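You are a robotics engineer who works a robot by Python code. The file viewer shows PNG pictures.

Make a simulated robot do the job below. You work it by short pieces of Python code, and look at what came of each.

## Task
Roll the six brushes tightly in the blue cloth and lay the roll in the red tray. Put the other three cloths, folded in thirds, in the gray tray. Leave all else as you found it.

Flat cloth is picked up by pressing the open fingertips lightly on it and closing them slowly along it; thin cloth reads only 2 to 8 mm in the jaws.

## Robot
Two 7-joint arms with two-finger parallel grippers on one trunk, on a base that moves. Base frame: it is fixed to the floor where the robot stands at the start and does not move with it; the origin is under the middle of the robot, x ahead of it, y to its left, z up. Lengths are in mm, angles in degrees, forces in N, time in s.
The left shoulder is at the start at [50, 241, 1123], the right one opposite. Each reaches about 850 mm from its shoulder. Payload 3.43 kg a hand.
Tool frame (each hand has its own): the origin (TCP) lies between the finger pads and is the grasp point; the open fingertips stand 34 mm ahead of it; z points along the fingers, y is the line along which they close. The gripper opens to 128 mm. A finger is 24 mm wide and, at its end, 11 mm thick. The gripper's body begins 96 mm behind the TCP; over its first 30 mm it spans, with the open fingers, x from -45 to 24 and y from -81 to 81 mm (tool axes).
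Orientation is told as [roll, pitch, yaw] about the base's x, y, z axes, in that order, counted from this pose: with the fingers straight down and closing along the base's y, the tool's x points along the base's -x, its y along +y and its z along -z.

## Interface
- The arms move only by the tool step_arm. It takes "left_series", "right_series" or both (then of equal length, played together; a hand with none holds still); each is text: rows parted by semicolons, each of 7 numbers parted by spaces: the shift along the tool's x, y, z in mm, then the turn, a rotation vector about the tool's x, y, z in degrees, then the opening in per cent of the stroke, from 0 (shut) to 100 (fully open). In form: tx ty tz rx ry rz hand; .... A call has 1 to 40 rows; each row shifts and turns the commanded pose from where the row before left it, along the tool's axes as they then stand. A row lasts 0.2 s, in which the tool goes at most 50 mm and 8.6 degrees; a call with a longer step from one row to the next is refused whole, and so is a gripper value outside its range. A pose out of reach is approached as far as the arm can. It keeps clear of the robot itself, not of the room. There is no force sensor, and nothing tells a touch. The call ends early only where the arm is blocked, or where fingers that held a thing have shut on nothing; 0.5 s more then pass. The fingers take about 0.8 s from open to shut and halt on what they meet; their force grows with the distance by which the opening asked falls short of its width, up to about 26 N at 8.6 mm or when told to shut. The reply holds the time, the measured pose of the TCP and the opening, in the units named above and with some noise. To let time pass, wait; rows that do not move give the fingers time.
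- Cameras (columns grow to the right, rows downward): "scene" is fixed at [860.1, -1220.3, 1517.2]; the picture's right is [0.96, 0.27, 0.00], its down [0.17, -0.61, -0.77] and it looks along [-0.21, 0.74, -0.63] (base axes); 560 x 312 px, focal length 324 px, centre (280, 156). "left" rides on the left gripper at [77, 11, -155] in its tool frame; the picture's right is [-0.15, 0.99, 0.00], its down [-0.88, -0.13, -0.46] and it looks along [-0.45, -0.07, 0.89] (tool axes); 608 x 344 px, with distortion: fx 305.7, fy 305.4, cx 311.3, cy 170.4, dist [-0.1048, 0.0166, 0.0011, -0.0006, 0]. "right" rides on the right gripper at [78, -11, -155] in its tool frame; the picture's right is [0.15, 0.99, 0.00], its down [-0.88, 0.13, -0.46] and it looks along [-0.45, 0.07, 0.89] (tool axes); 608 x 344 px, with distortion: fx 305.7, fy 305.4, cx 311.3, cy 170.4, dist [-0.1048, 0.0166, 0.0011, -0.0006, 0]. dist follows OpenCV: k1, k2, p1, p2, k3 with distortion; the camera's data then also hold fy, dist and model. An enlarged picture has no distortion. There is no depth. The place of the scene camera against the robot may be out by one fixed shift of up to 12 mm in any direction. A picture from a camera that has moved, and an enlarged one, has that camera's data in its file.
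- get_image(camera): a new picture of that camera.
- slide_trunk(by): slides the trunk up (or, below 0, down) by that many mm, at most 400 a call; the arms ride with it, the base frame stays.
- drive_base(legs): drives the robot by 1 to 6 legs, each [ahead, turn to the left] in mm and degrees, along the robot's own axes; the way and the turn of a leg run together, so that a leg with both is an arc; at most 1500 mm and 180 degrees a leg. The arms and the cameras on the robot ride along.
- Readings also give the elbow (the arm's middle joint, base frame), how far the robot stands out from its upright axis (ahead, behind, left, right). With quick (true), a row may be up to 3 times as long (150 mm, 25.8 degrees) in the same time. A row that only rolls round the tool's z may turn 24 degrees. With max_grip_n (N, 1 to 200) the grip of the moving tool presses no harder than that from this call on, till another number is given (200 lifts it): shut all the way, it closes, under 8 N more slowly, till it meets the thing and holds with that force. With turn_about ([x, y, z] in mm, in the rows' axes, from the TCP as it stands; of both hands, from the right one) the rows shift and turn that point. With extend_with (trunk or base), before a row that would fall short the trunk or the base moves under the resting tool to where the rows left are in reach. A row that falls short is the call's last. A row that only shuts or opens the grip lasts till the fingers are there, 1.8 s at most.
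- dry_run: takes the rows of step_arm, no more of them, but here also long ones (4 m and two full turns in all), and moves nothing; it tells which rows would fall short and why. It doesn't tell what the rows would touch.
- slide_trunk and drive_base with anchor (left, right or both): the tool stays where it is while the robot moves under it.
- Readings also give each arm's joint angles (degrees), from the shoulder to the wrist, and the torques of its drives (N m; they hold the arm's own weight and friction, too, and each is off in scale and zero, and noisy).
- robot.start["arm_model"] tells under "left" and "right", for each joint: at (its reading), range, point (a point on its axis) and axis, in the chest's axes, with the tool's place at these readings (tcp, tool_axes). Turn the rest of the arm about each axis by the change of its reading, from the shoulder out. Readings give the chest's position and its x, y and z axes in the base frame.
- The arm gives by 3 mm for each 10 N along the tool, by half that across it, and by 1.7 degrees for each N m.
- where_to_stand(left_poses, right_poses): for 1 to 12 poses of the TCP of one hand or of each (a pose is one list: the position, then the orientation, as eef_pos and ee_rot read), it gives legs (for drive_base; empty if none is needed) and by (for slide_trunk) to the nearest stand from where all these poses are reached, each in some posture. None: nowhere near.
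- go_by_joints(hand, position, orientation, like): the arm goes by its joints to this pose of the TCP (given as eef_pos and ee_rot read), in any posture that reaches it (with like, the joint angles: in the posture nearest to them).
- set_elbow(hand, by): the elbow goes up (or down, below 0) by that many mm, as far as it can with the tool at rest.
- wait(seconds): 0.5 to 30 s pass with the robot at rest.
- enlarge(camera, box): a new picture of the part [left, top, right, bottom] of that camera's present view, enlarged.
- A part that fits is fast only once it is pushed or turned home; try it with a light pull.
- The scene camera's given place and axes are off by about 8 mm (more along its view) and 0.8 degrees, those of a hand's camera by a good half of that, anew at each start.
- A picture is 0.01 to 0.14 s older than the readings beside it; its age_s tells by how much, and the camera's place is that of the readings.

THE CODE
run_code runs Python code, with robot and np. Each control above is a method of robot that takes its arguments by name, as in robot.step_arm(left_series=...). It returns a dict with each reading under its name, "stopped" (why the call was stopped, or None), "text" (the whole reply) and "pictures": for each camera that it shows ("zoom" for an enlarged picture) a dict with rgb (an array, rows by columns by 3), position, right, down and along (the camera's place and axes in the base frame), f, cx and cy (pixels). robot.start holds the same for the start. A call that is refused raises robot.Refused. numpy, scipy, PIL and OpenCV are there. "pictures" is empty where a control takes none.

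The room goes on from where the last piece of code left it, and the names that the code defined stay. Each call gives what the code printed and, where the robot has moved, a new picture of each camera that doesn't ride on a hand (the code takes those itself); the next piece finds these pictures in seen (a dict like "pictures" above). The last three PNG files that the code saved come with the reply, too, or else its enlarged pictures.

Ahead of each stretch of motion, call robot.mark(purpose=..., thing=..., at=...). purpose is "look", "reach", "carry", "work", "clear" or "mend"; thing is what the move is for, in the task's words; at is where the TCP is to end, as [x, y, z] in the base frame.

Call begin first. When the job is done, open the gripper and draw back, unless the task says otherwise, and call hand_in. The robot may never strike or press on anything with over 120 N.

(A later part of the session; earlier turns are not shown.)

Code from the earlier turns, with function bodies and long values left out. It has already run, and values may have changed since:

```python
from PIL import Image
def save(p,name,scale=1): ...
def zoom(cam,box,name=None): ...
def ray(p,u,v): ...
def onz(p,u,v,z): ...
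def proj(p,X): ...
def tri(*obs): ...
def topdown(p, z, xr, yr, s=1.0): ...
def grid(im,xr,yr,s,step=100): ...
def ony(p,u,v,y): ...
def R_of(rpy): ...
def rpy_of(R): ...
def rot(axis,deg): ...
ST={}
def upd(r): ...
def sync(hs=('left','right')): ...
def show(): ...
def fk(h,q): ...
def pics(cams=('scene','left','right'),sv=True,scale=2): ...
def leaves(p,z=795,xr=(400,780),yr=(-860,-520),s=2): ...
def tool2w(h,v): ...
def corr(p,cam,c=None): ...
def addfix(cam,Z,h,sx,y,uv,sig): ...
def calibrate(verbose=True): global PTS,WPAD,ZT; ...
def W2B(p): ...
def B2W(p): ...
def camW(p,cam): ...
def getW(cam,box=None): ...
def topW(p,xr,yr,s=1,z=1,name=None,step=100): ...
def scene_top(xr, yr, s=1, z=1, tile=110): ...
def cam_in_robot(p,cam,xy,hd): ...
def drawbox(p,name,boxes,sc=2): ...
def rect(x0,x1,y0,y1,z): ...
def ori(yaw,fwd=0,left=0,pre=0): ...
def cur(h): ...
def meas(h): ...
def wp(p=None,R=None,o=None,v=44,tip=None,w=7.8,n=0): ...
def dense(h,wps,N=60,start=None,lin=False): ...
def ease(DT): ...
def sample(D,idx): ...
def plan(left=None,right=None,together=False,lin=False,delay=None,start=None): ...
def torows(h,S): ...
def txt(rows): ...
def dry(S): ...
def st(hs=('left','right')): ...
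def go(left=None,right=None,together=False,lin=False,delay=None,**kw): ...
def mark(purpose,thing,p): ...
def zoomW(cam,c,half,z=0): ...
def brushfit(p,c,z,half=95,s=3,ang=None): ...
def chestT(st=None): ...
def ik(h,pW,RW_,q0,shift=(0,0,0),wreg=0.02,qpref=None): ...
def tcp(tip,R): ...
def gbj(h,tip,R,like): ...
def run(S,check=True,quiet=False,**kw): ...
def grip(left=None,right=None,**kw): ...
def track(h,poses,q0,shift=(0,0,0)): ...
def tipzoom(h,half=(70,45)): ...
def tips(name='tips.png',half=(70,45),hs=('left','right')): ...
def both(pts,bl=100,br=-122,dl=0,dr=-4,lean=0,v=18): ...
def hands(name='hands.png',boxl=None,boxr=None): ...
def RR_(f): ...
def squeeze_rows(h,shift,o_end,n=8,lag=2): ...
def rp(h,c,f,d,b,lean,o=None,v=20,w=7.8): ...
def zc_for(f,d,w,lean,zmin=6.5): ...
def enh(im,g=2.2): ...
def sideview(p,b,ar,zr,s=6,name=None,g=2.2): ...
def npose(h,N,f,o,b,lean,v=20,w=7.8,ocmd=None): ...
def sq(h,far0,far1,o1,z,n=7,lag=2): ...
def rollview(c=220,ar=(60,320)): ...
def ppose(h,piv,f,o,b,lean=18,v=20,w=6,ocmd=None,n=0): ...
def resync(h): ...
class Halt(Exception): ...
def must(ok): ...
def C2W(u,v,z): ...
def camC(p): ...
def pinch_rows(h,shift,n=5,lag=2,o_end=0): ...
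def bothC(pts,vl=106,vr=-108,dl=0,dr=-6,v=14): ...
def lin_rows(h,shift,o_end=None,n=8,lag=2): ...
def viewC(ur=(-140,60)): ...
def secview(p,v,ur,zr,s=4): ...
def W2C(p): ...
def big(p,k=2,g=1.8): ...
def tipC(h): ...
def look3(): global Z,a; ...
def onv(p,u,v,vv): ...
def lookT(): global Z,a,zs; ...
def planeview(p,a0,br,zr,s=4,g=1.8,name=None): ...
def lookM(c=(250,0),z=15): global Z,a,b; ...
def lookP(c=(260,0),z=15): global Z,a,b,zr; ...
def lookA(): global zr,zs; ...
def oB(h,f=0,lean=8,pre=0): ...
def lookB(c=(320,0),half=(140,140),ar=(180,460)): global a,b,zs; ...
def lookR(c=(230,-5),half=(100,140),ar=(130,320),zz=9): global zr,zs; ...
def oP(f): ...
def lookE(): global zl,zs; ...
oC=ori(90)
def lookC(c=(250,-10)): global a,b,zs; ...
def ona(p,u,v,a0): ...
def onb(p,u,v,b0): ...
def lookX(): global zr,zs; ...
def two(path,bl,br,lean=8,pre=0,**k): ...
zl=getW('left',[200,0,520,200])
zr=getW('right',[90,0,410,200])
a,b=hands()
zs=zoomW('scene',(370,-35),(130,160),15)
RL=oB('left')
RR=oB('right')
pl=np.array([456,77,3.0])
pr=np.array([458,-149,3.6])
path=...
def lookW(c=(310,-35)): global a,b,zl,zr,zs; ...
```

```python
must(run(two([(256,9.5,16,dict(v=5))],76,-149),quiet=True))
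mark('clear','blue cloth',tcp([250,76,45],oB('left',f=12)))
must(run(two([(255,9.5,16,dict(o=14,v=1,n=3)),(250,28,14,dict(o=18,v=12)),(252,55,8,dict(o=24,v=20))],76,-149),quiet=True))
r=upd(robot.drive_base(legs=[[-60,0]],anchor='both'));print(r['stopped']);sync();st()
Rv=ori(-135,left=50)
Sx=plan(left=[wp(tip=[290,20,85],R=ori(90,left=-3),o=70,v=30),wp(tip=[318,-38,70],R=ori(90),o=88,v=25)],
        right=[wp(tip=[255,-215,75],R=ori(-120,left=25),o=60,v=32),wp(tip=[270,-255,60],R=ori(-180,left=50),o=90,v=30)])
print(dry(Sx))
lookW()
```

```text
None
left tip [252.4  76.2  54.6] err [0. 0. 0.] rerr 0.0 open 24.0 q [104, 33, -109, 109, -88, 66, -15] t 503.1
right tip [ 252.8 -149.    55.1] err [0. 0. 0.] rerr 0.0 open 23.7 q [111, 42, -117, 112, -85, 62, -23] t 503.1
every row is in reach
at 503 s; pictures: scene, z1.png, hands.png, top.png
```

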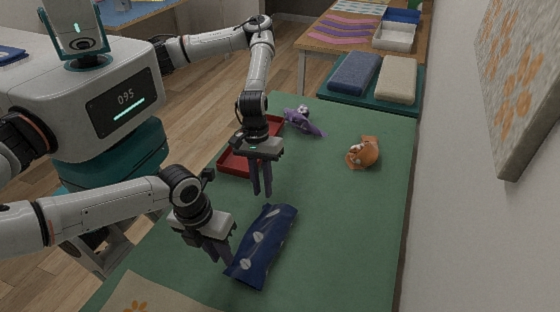

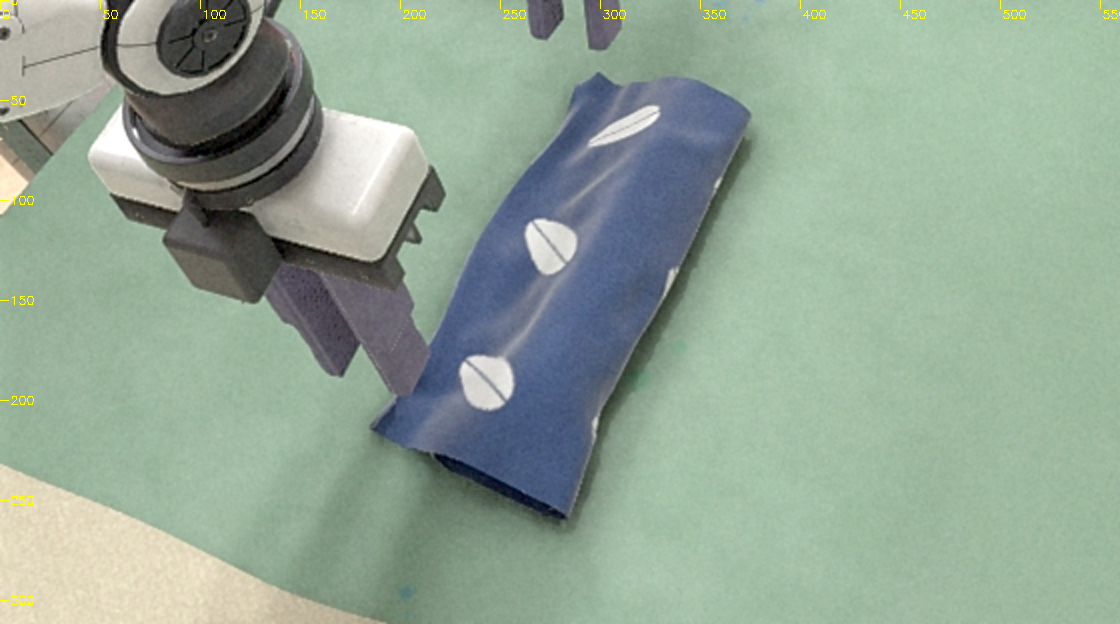

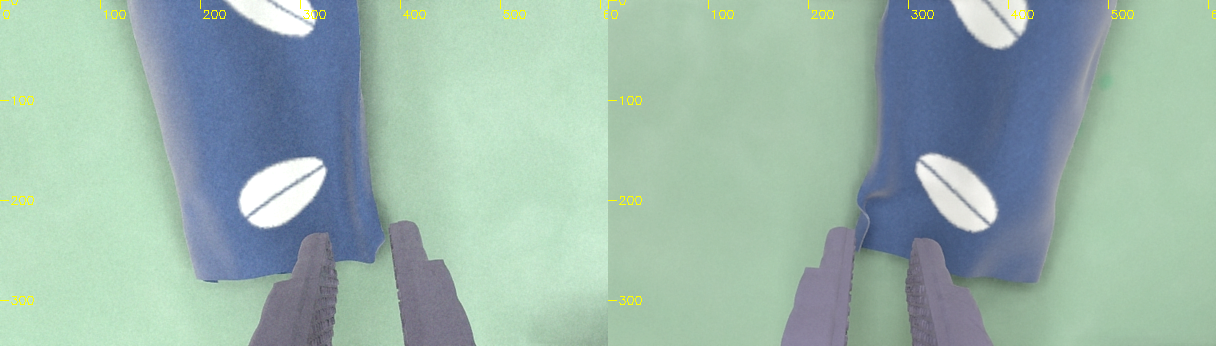

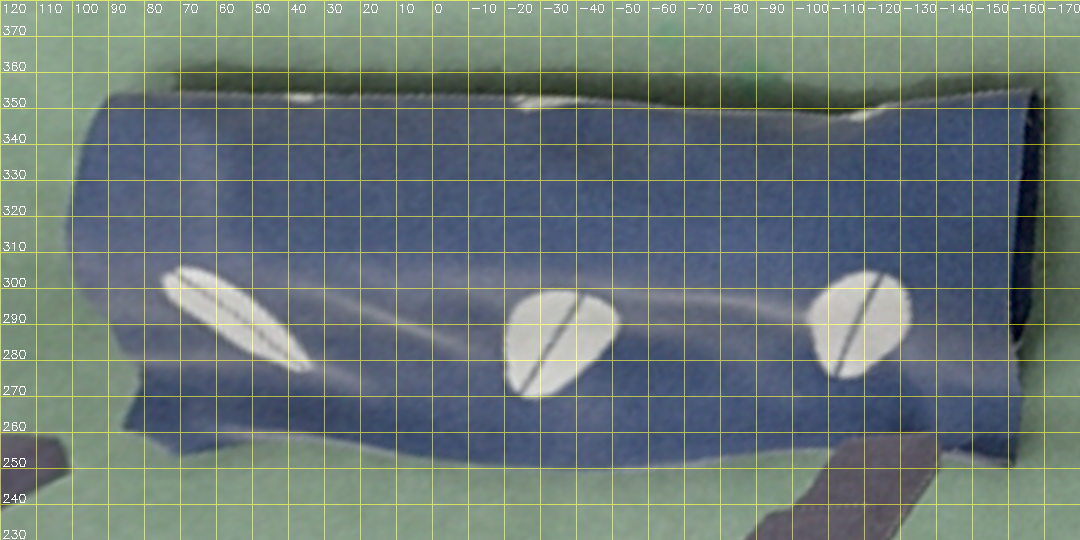

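```python
Sx=plan(left=[wp(tip=[290,20,85],R=ori(90,left=-3),o=70,v=30),wp(tip=[318,-38,70],R=ori(90),o=88,v=25)],
        right=[wp(tip=[250,-215,75],R=ori(-120,left=28),o=60,v=32),wp(tip=[250,-265,62],R=ori(-180,left=62),o=90,v=30)],delay={'left':3})
mark('reach','roll of brushes in the blue cloth',tcp([318,-38,70],ori(90)))
must(run(Sx))
zr=zoomW('right',(310,-150),(70,40),15);Image.fromarray(big(zr,2,2.4)).save('z2.png')
zl=getW('left',[160,0,460,260]);Image.fromarray(big(zl,2,1.8)).save('z1.png')
Image.fromarray(enh(topW(zl,(240,380),(-140,110),4,15,step=10),1.5)).save('top.png')
```

```text
left tip [317.  -38.   70.3] err [-1.   0.   0.3] rerr 0.2 open 88.3 q [100, 0, -104, 62, -74, 82, -29] t 506.4
right tip [ 249.5 -265.3   62.6] err [-0.4 -0.3  0.6] rerr 0.1 open 89.4 q [89, 68, -114, 79, -18, 71, -19] t 506.4
at 506 s; pictures: scene, z2.png, z1.png, top.png
```

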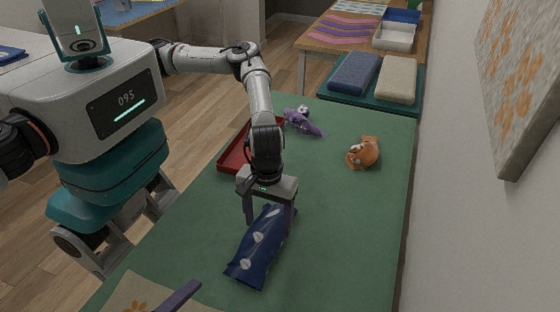

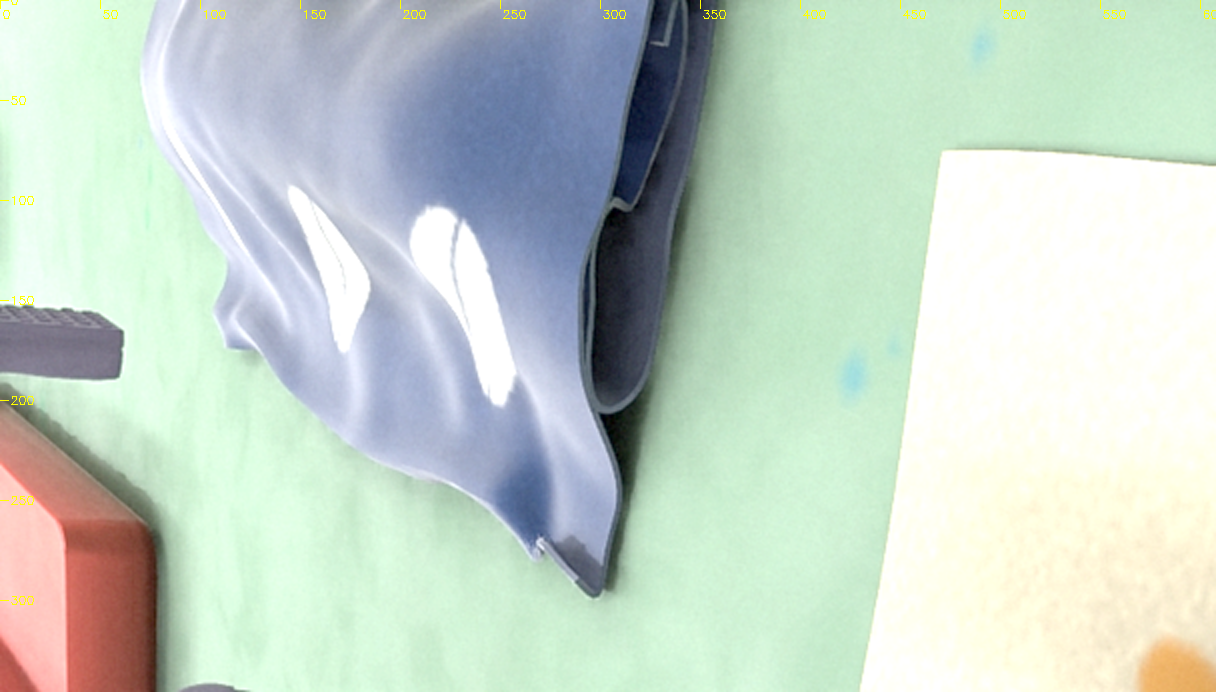

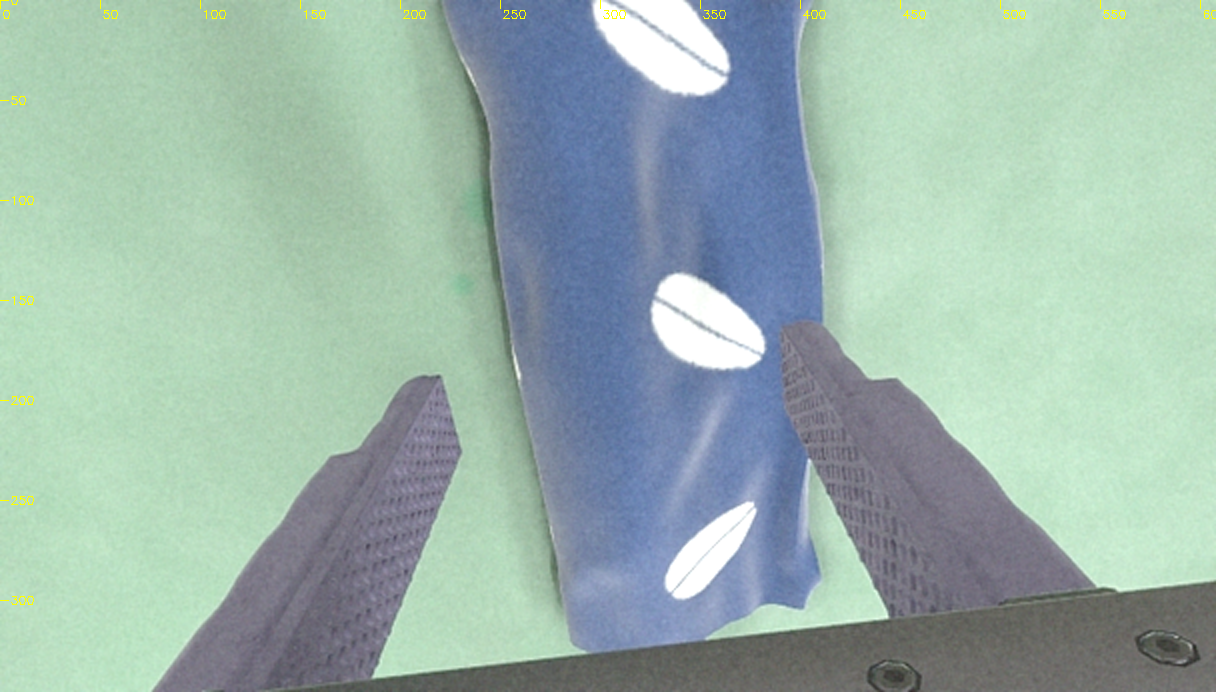

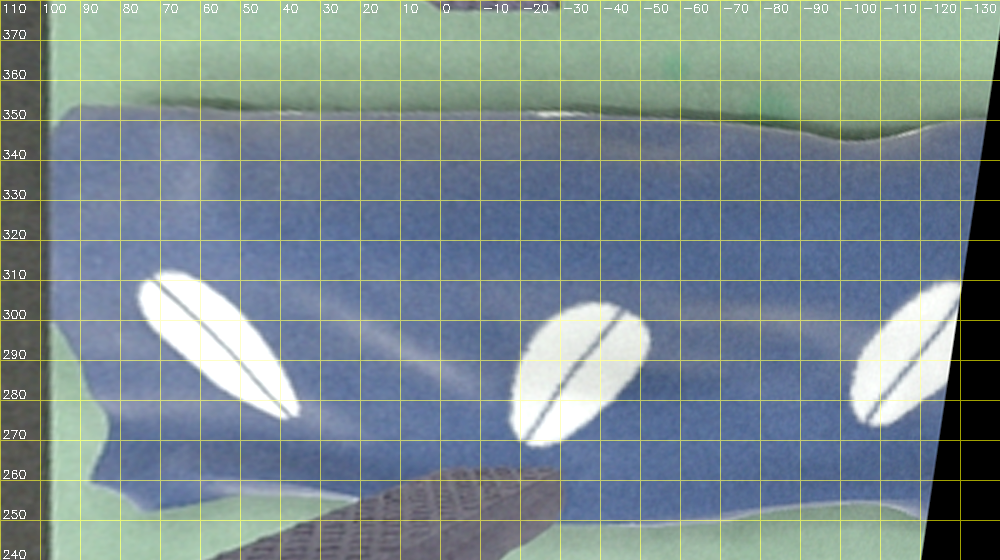

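```python
pc=np.array([318.5,-38,5.8])
mark('reach','roll of brushes in the blue cloth',tcp(pc,oC))
must(go(left=[wp(tip=pc+[0,0,28],R=oC,o=84,v=20),wp(tip=pc,R=oC,o=82,v=8)]))
must(run({'left':lin_rows('left',[0.5,0,0],o_end=55,n=6,lag=0)},check=False))
def lookG():
    global zr,zl,zs
    zr=getW('right',[120,0,400,170]);Image.fromarray(big(zr,2,2.0)).save('z2.png')
    zl=getW('left',[160,0,460,260]);Image.fromarray(big(zl,2,1.8)).save('z3.png')
    zs=zoomW('scene',(310,-35),(100,160),15);Image.fromarray(big(zs,2,1.8)).save('z1.png')
lookG()
```

```text
left tip [318.5 -37.9   5.9] err [ 0.  -0.   0.1] rerr 0.2 open 82.4 q [94, -2, -108, 61, -77, 76, -30] t 508.2
left tip [318.4 -37.9   5.8] err [-0.6  0.1  0. ] rerr 0.2 open 54.6 q [94, -2, -108, 61, -77, 76, -30] t 510.3
at 510 s; pictures: scene, z2.png, z3.png, z1.png
```

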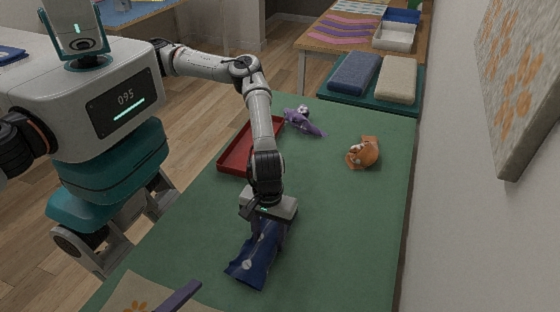

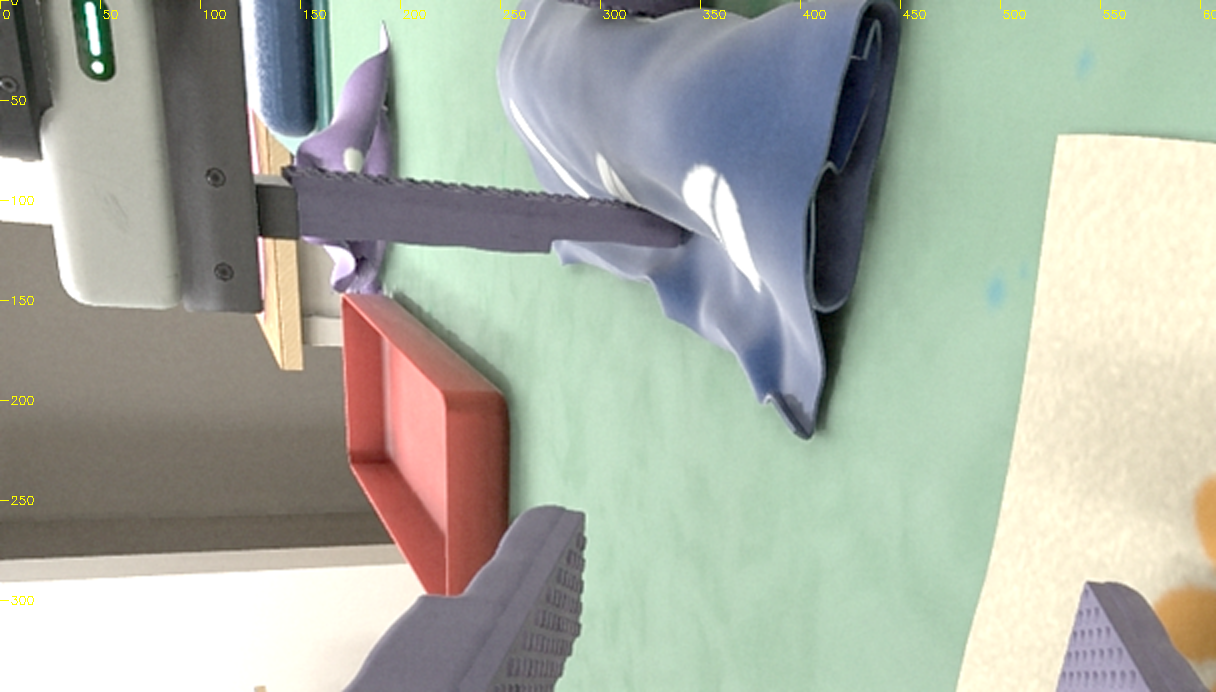

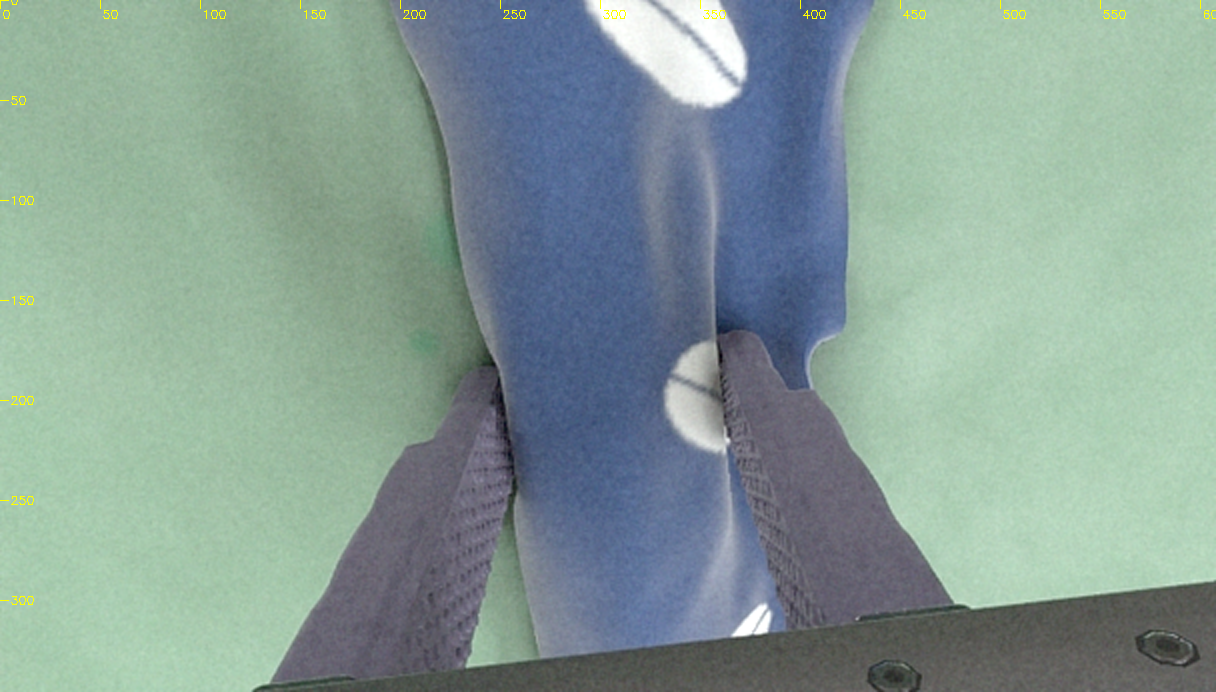

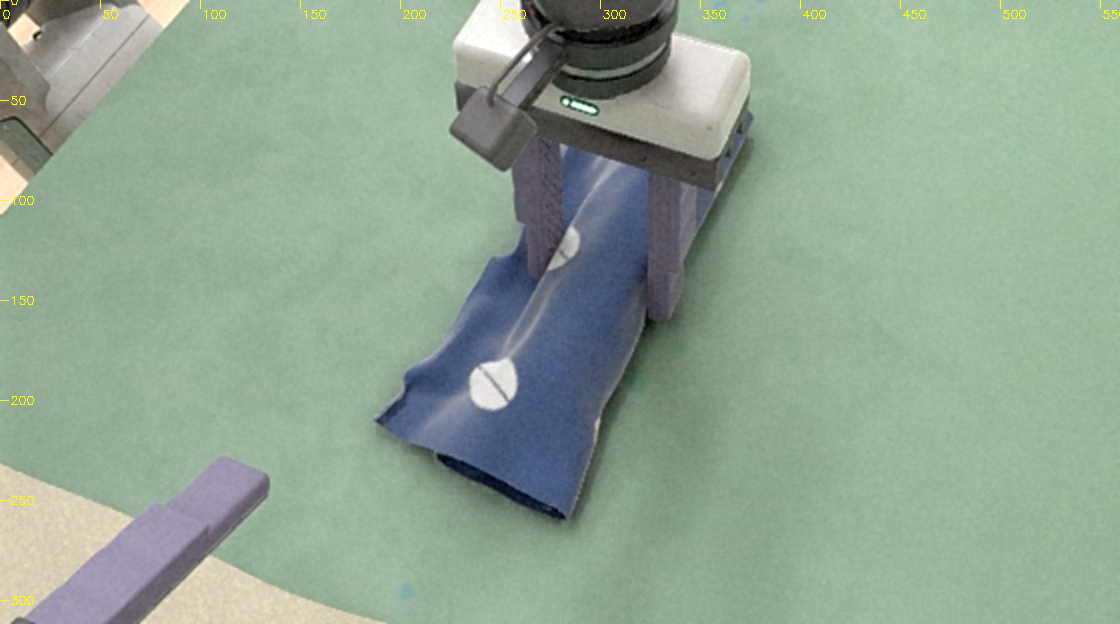

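```python
must(grip(left=0,max_grip_n=4))
upd(robot.wait(seconds=0.5));st(['left'])
mark('carry','roll of brushes in the blue cloth',tcp(pc+[0,0,25],oC))
if ST['left_opening']>36:
    must(go(left=[wp(tip=pc+[0,0,25],R=oC,v=6)]))
lookG()
```

```text
left tip [318.5 -37.8   6. ] err [-0.5  0.1  0.2] rerr 0.2 open 48.8 q [94, -2, -108, 61, -77, 76, -30] t 511.3
left tip [318.5 -37.8   6. ] err [-0.5  0.1  0.2] rerr 0.2 open 48.8 q [94, -2, -108, 61, -77, 76, -30] t 511.8
left tip [318.7 -37.9  31.9] err [0.2 0.1 1.1] rerr 0.2 open 36.5 q [96, -1, -107, 62, -76, 79, -30] t 514.0
at 516 s; pictures: scene, z2.png, z3.png, z1.png
```

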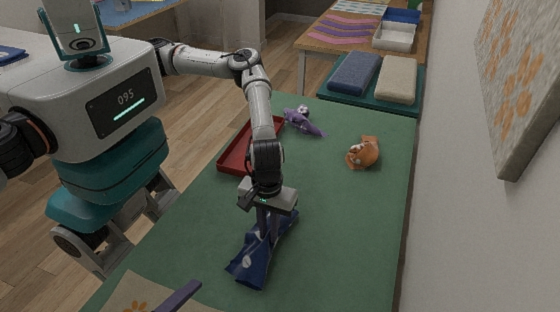

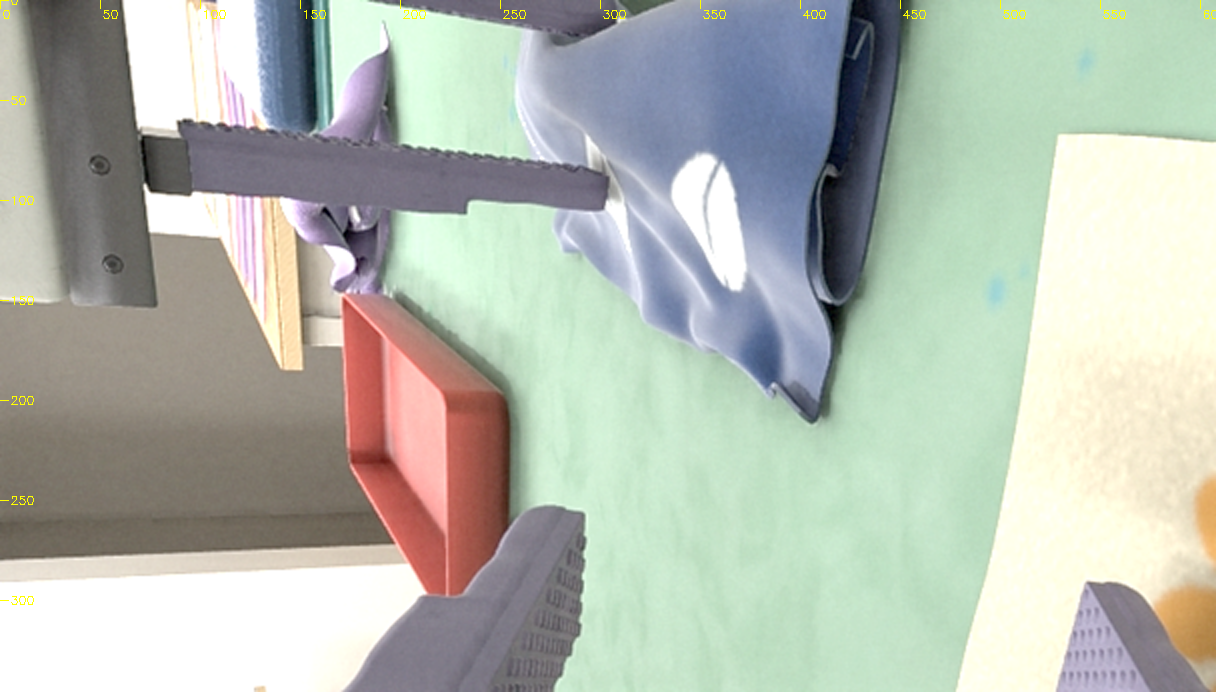

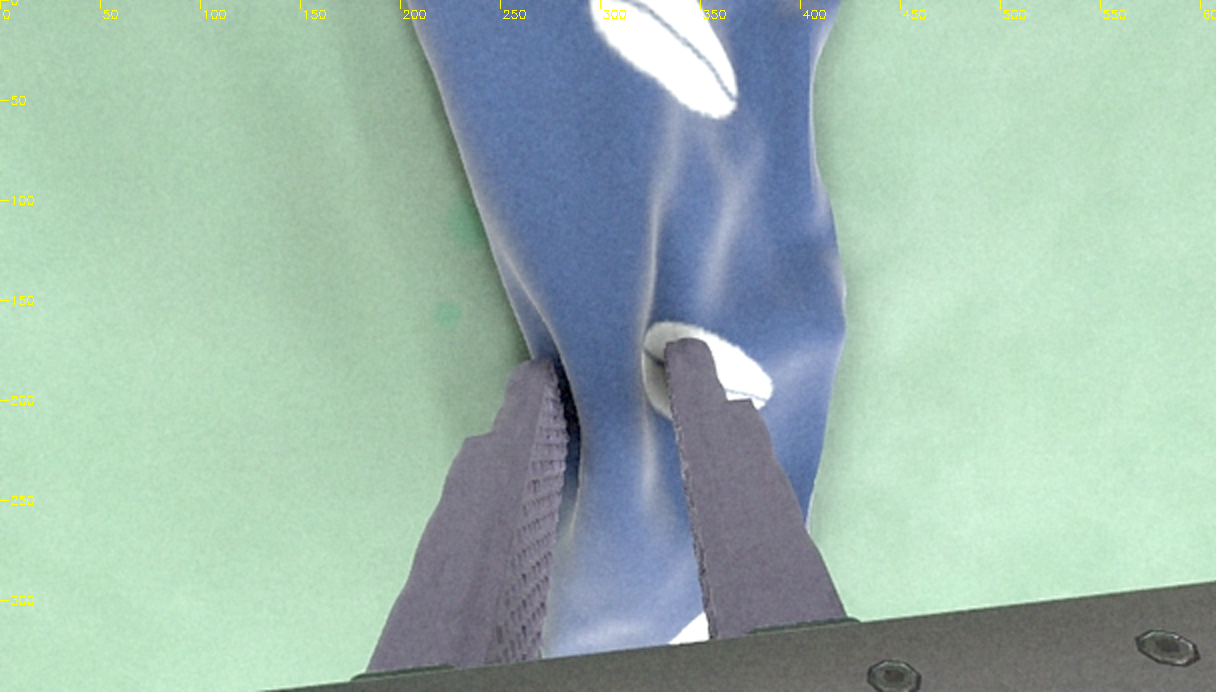

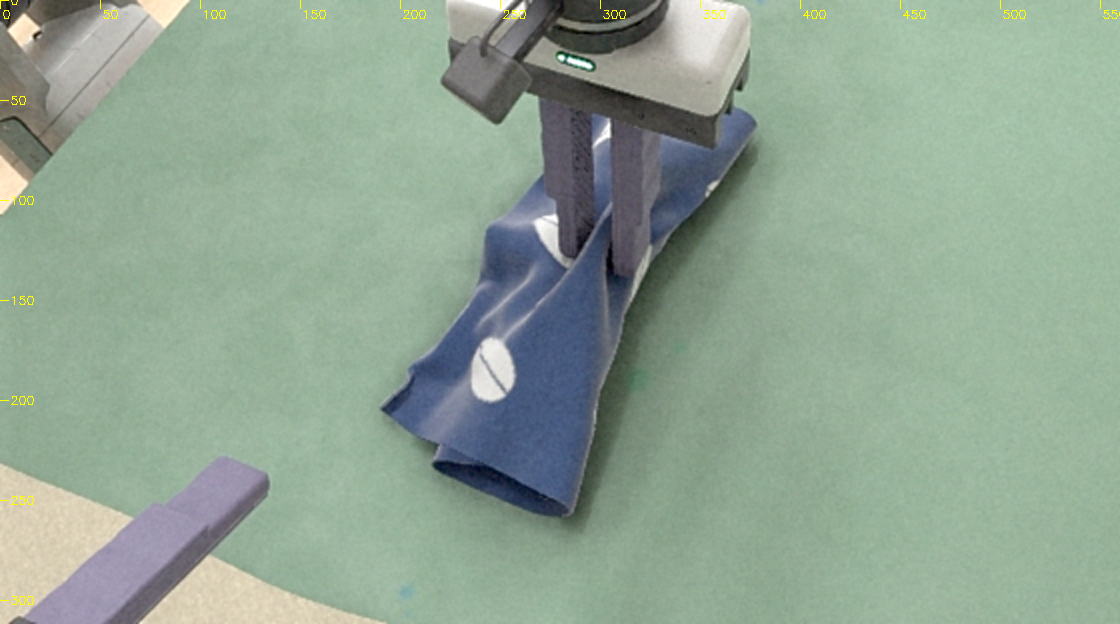

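```python
mark('mend','roll of brushes in the blue cloth',tcp(pc+[0,0,27],oC))
p=cur('left')[0]
must(run({'left':[(p+[0,0,dz],oC,o_) for dz,o_ in((0.3,45),(0.6,65),(1,80),(1.3,80))]},check=False,max_grip_n=200))
lookG()
```

```text
left tip [318.4 -37.8  31.9] err [-0.2  0.3 -0.2] rerr 0.2 open 80.2 q [96, -1, -107, 62, -76, 78, -29] t 517.5
at 518 s; pictures: scene, z2.png, z3.png, z1.png
```

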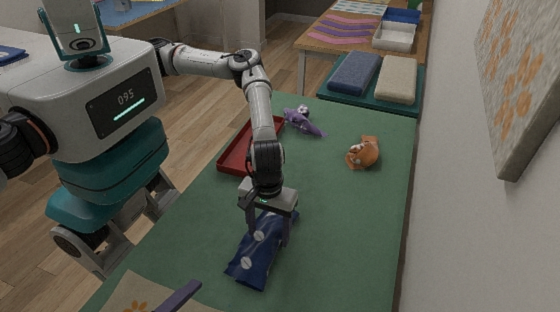

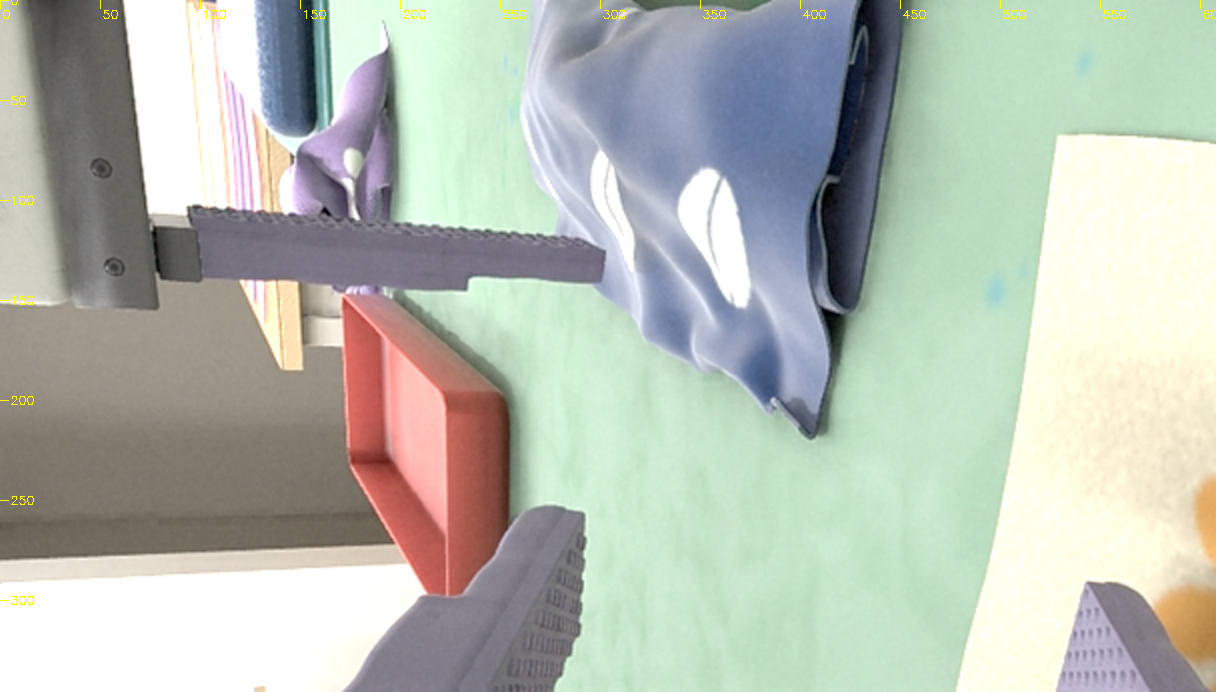

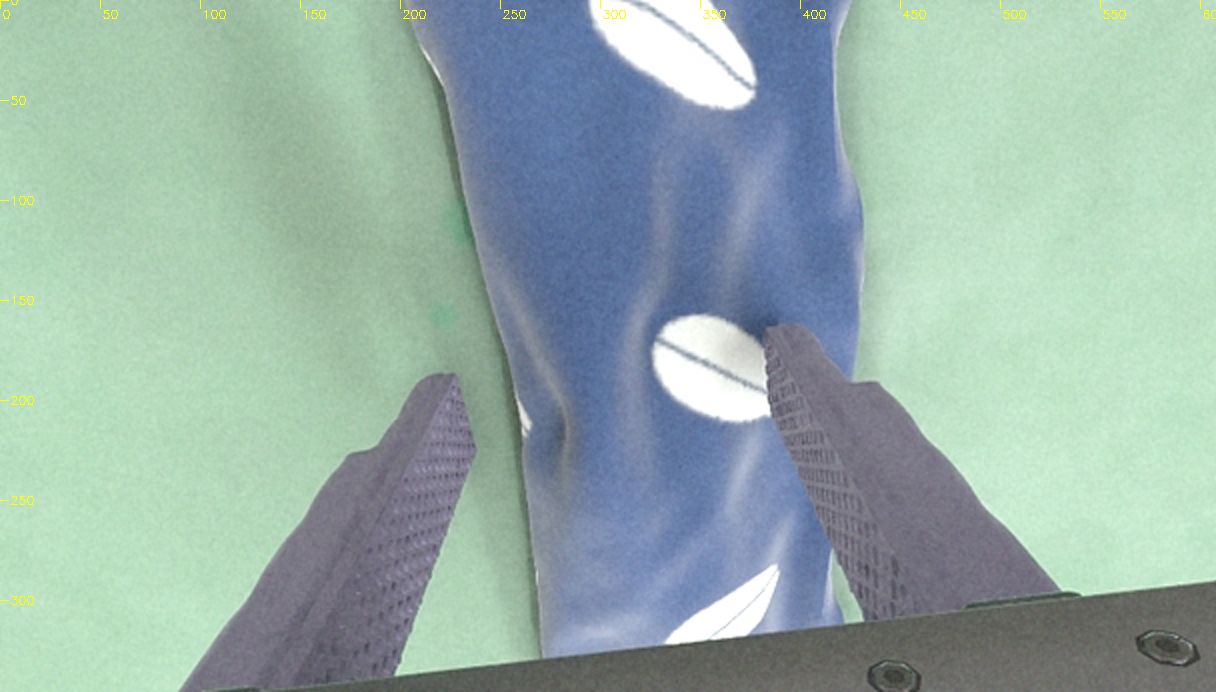

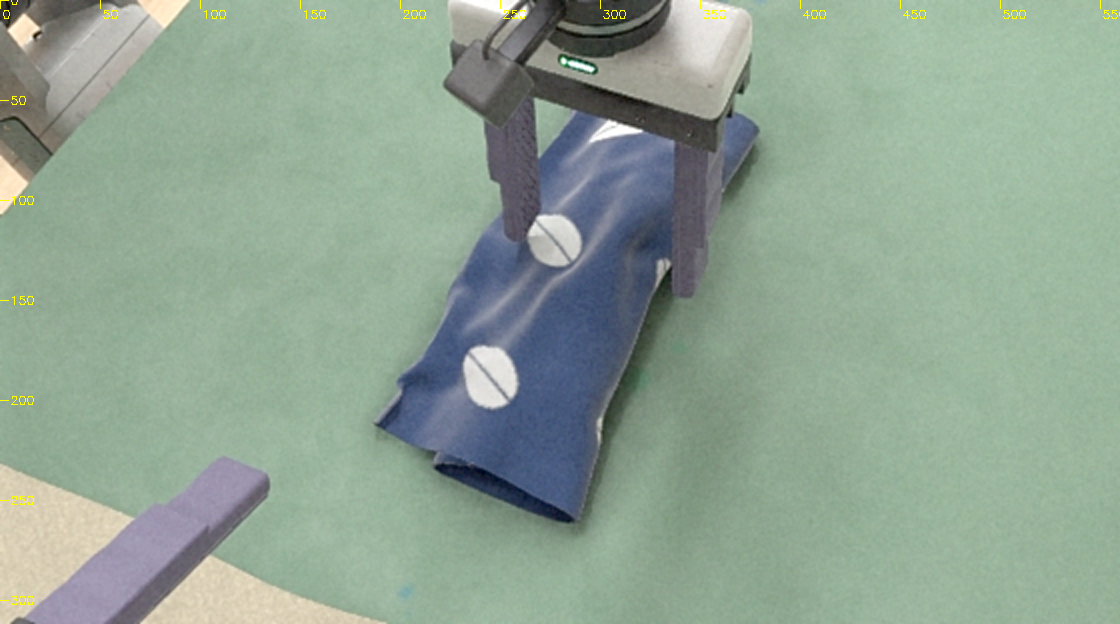

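```python
pc=np.array([319,-38,4.9])
mark('mend','roll of brushes in the blue cloth',tcp(pc,oC))
must(go(left=[wp(tip=pc,R=oC,o=80,v=8)]))
must(run({'left':lin_rows('left',[0.3,0,0],o_end=54,n=5,lag=0)},check=False,quiet=True))
must(run({'left':[(cur('left')[0],oC,0)]},check=False,max_grip_n=11))
lookG()
```

```text
left tip [318.7 -38.4   5.3] err [-0.3 -0.3  0.4] rerr 0.2 open 80.2 q [94, -2, -108, 61, -78, 76, -30] t 518.9
left tip [319.2 -37.7   5.4] err [-0.1  0.4  0.5] rerr 0.1 open 46.9 q [94, -2, -108, 61, -78, 76, -30] t 522.1
at 522 s; pictures: scene, z2.png, z3.png, z1.png
```

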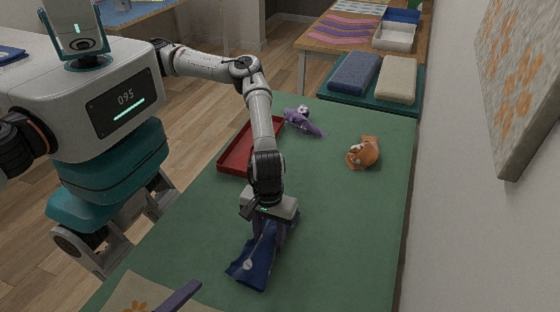

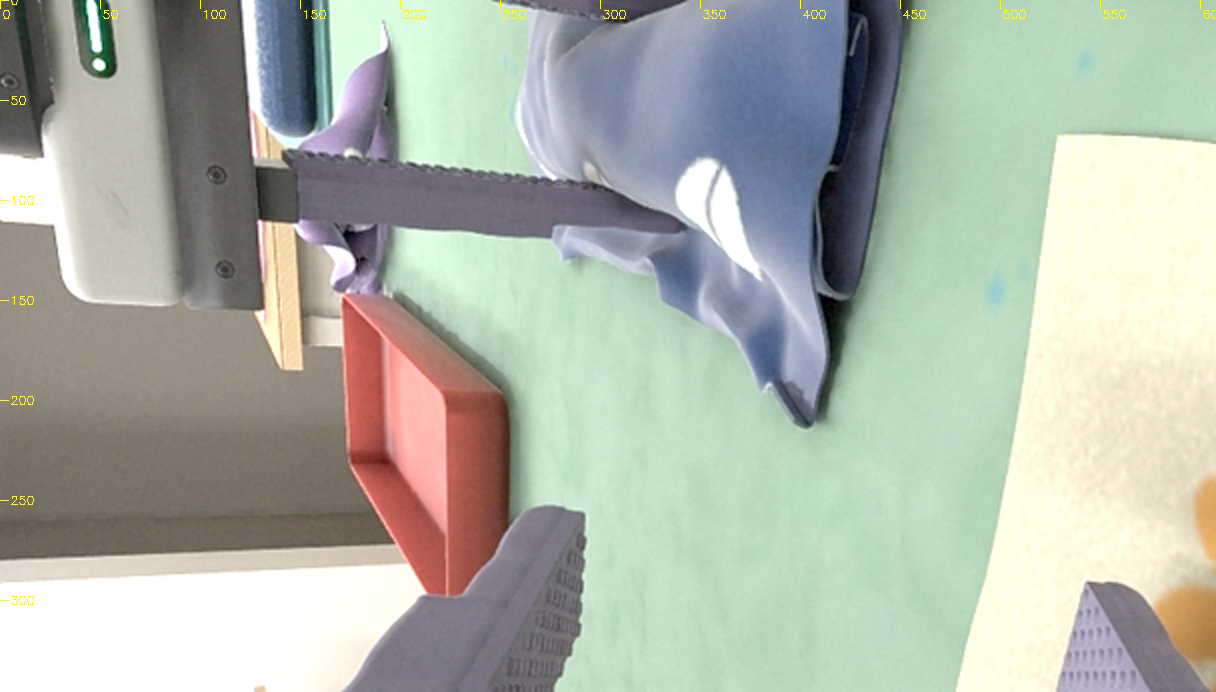

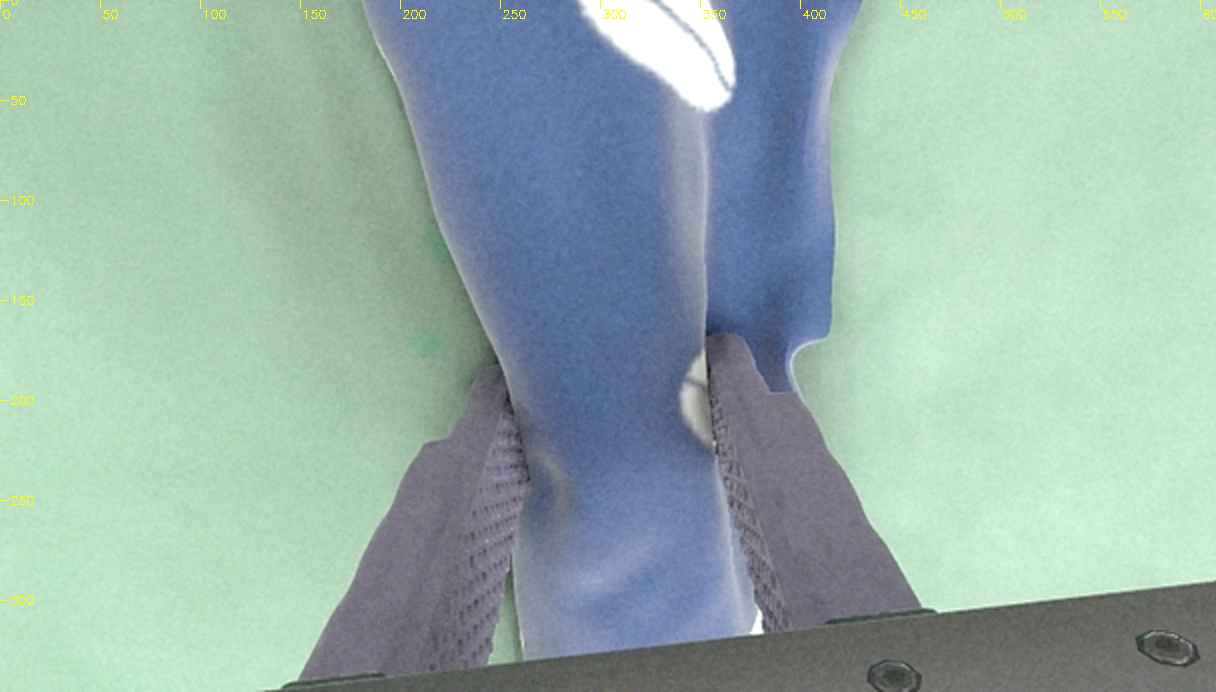

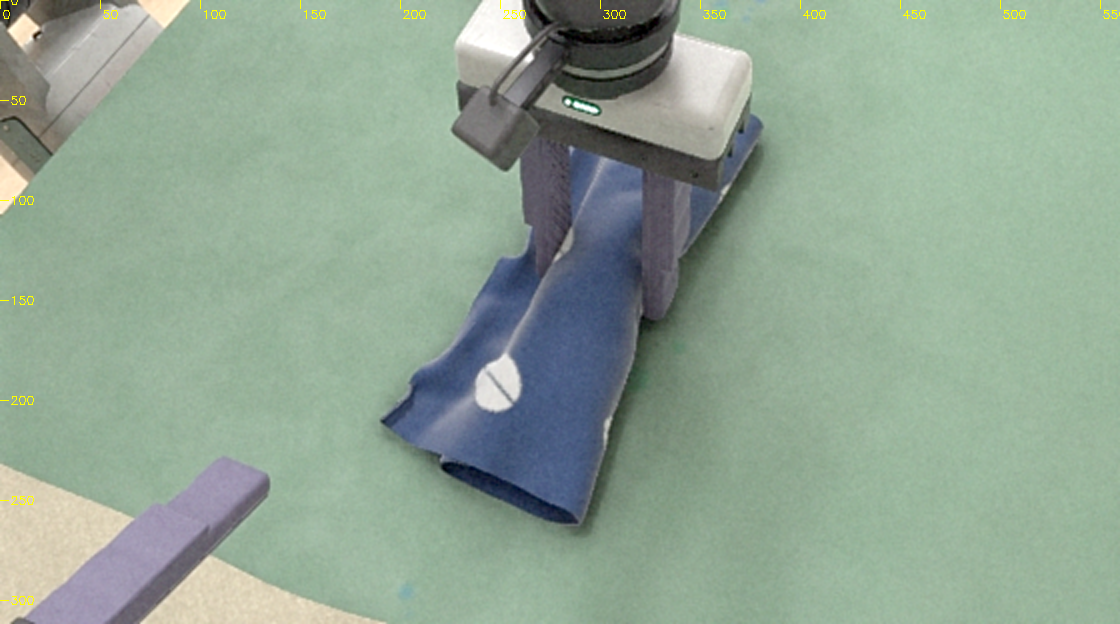

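```python
mark('carry','roll of brushes in the blue cloth',tcp(pc+[0,0,14],oC))
must(go(left=[wp(tip=pc+[0,0,14],R=oC,v=3)]))
upd(robot.wait(seconds=0.5));st(['left'])
lookG()
```

```text
left tip [318.5 -37.9  19.6] err [-0.5  0.2  0.7] rerr 0.1 open 46.9 q [95, -1, -107, 61, -77, 78, -30] t 523.8
left tip [318.6 -37.9  19. ] err [-0.4  0.2  0.1] rerr 0.1 open 46.9 q [95, -1, -107, 61, -77, 78, -30] t 524.3
at 524 s; pictures: scene, z2.png, z3.png, z1.png
```

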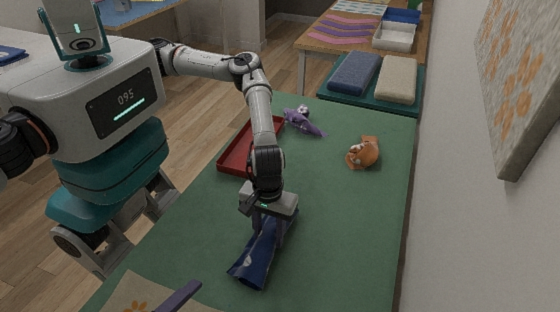

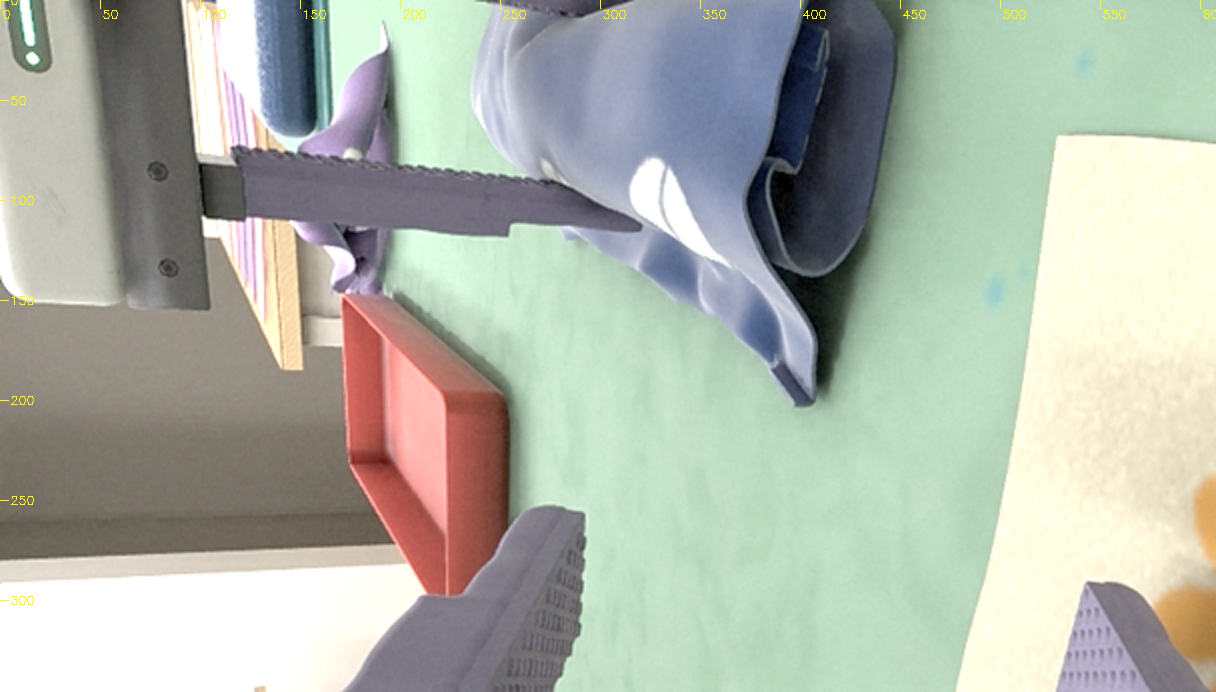

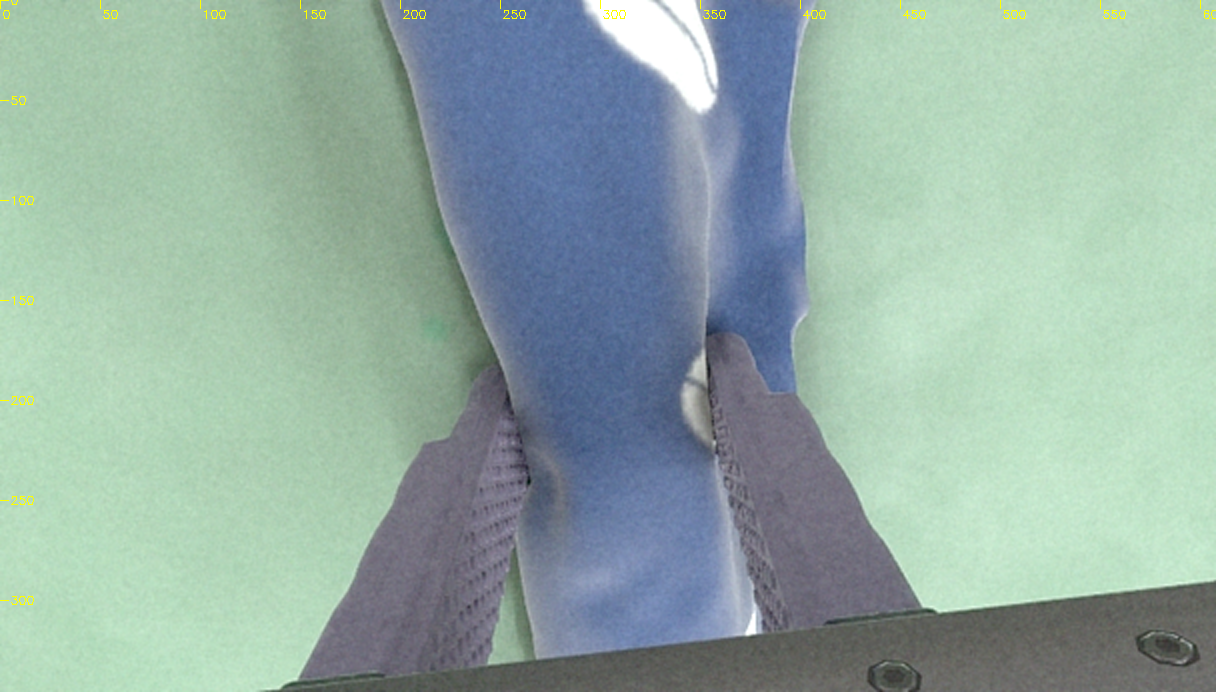

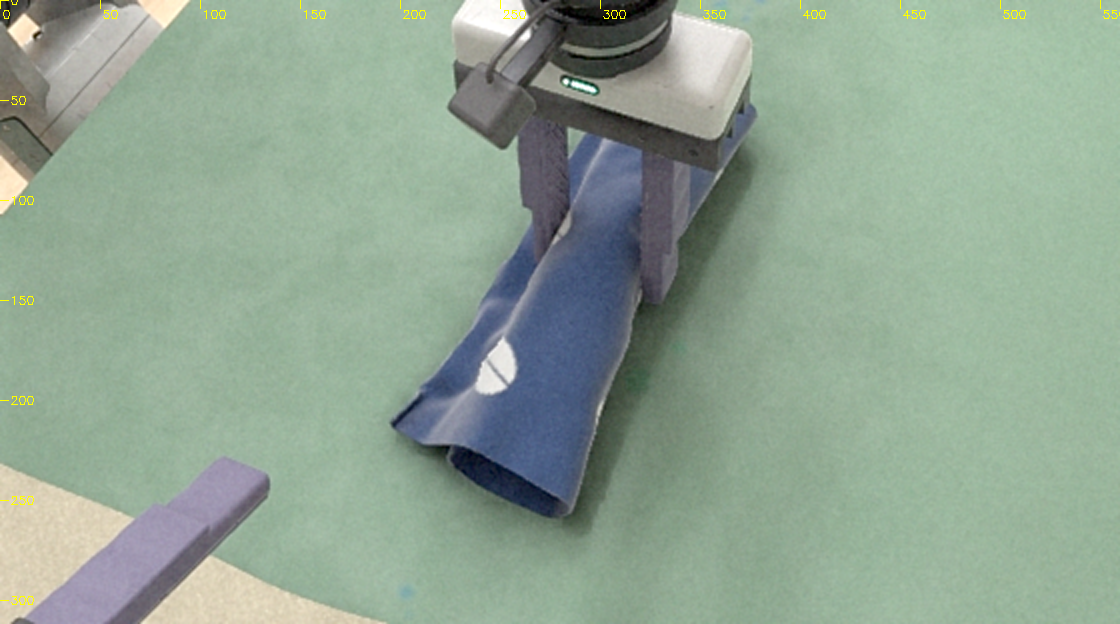

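```python
oT=ori(90,pre=2.3)
mark('carry','roll of brushes to the red tray',tcp([128,314,52],oT))
must(go(left=[wp(tip=[314,-32,48],R=oC,v=10),wp(tip=[285,80,66],R=oC,v=24),wp(tip=[245,250,64],R=oT,v=26),wp(tip=[205,310,56],R=oT,v=20),wp(tip=[160,314,54],R=oT,v=14),wp(tip=[128,314,52],R=oT,v=11)]))
def lookTr():
    global zr,zl,zs
    zr=zoomW('right',(105,230),(80,60),30);Image.fromarray(big(zr,2,1.8)).save('z2.png')
    zl=getW('left',[130,0,490,300]);Image.fromarray(big(zl,2,1.6)).save('z3.png')
    zs=zoomW('scene',(110,310),(85,190),25);Image.fromarray(big(zs,2,1.6)).save('z1.png')
lookTr()
```

```text
STOP stopped in row 6 (left hand): the held thing left the tool; the commanded pose is now the measured one {'stopped in row 6 (left hand)': 'the held thing left the tool; the commanded pose is now the measured one'}
left tip [301.3  10.6  61. ] err [0. 0. 0.] rerr 0.0 open 27.4 q [101, 10, -105, 76, -76, 80, -26] t 525.9
right tip [ 249.6 -265.1   61.9] err [-0.3 -0.1 -0.1] rerr 0.2 open 89.4 q [89, 68, -115, 79, -18, 71, -19] t 525.9
Traceback (most recent call last):
  File "code215", line 3, in <module>
    must(go(left=[wp(tip=[314,-32,48],R=oC,v=10),wp(tip=[285,80,66],R=oC,v=24),wp(tip=[245,250,64],R=oT,v=26),wp(tip=[205,310,56],R=oT,v=20),wp(tip=[160,314,54],R=oT,v=14),wp(tip=[128,314,52],R=oT,v=11)]))
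    ~~~~^^^^^^^^^^^^^^^^^^^^^^^^^^^^^^^^^^^^^^^^^^^^^^^^^^^^^^^^^^^^^^^^^^^^^^^^^^^^^^^^^^^^^^^^^^^^^^^^^^^^^^^^^^^^^^^^^^^^^^^^^^^^^^^^^^^^^^^^^^^^^^^^^^^^^^^^^^^^^^^^^^^^^^^^^^^^^^^^^^^^^^^^^^^^^^^^^^^^^
  File "code58", line 4, in must
    if not ok: raise Halt('stopped')
               ^^^^^^^^^^^^^^^^^^^^^
Halt: stopped
at 526 s; pictures: scene
```

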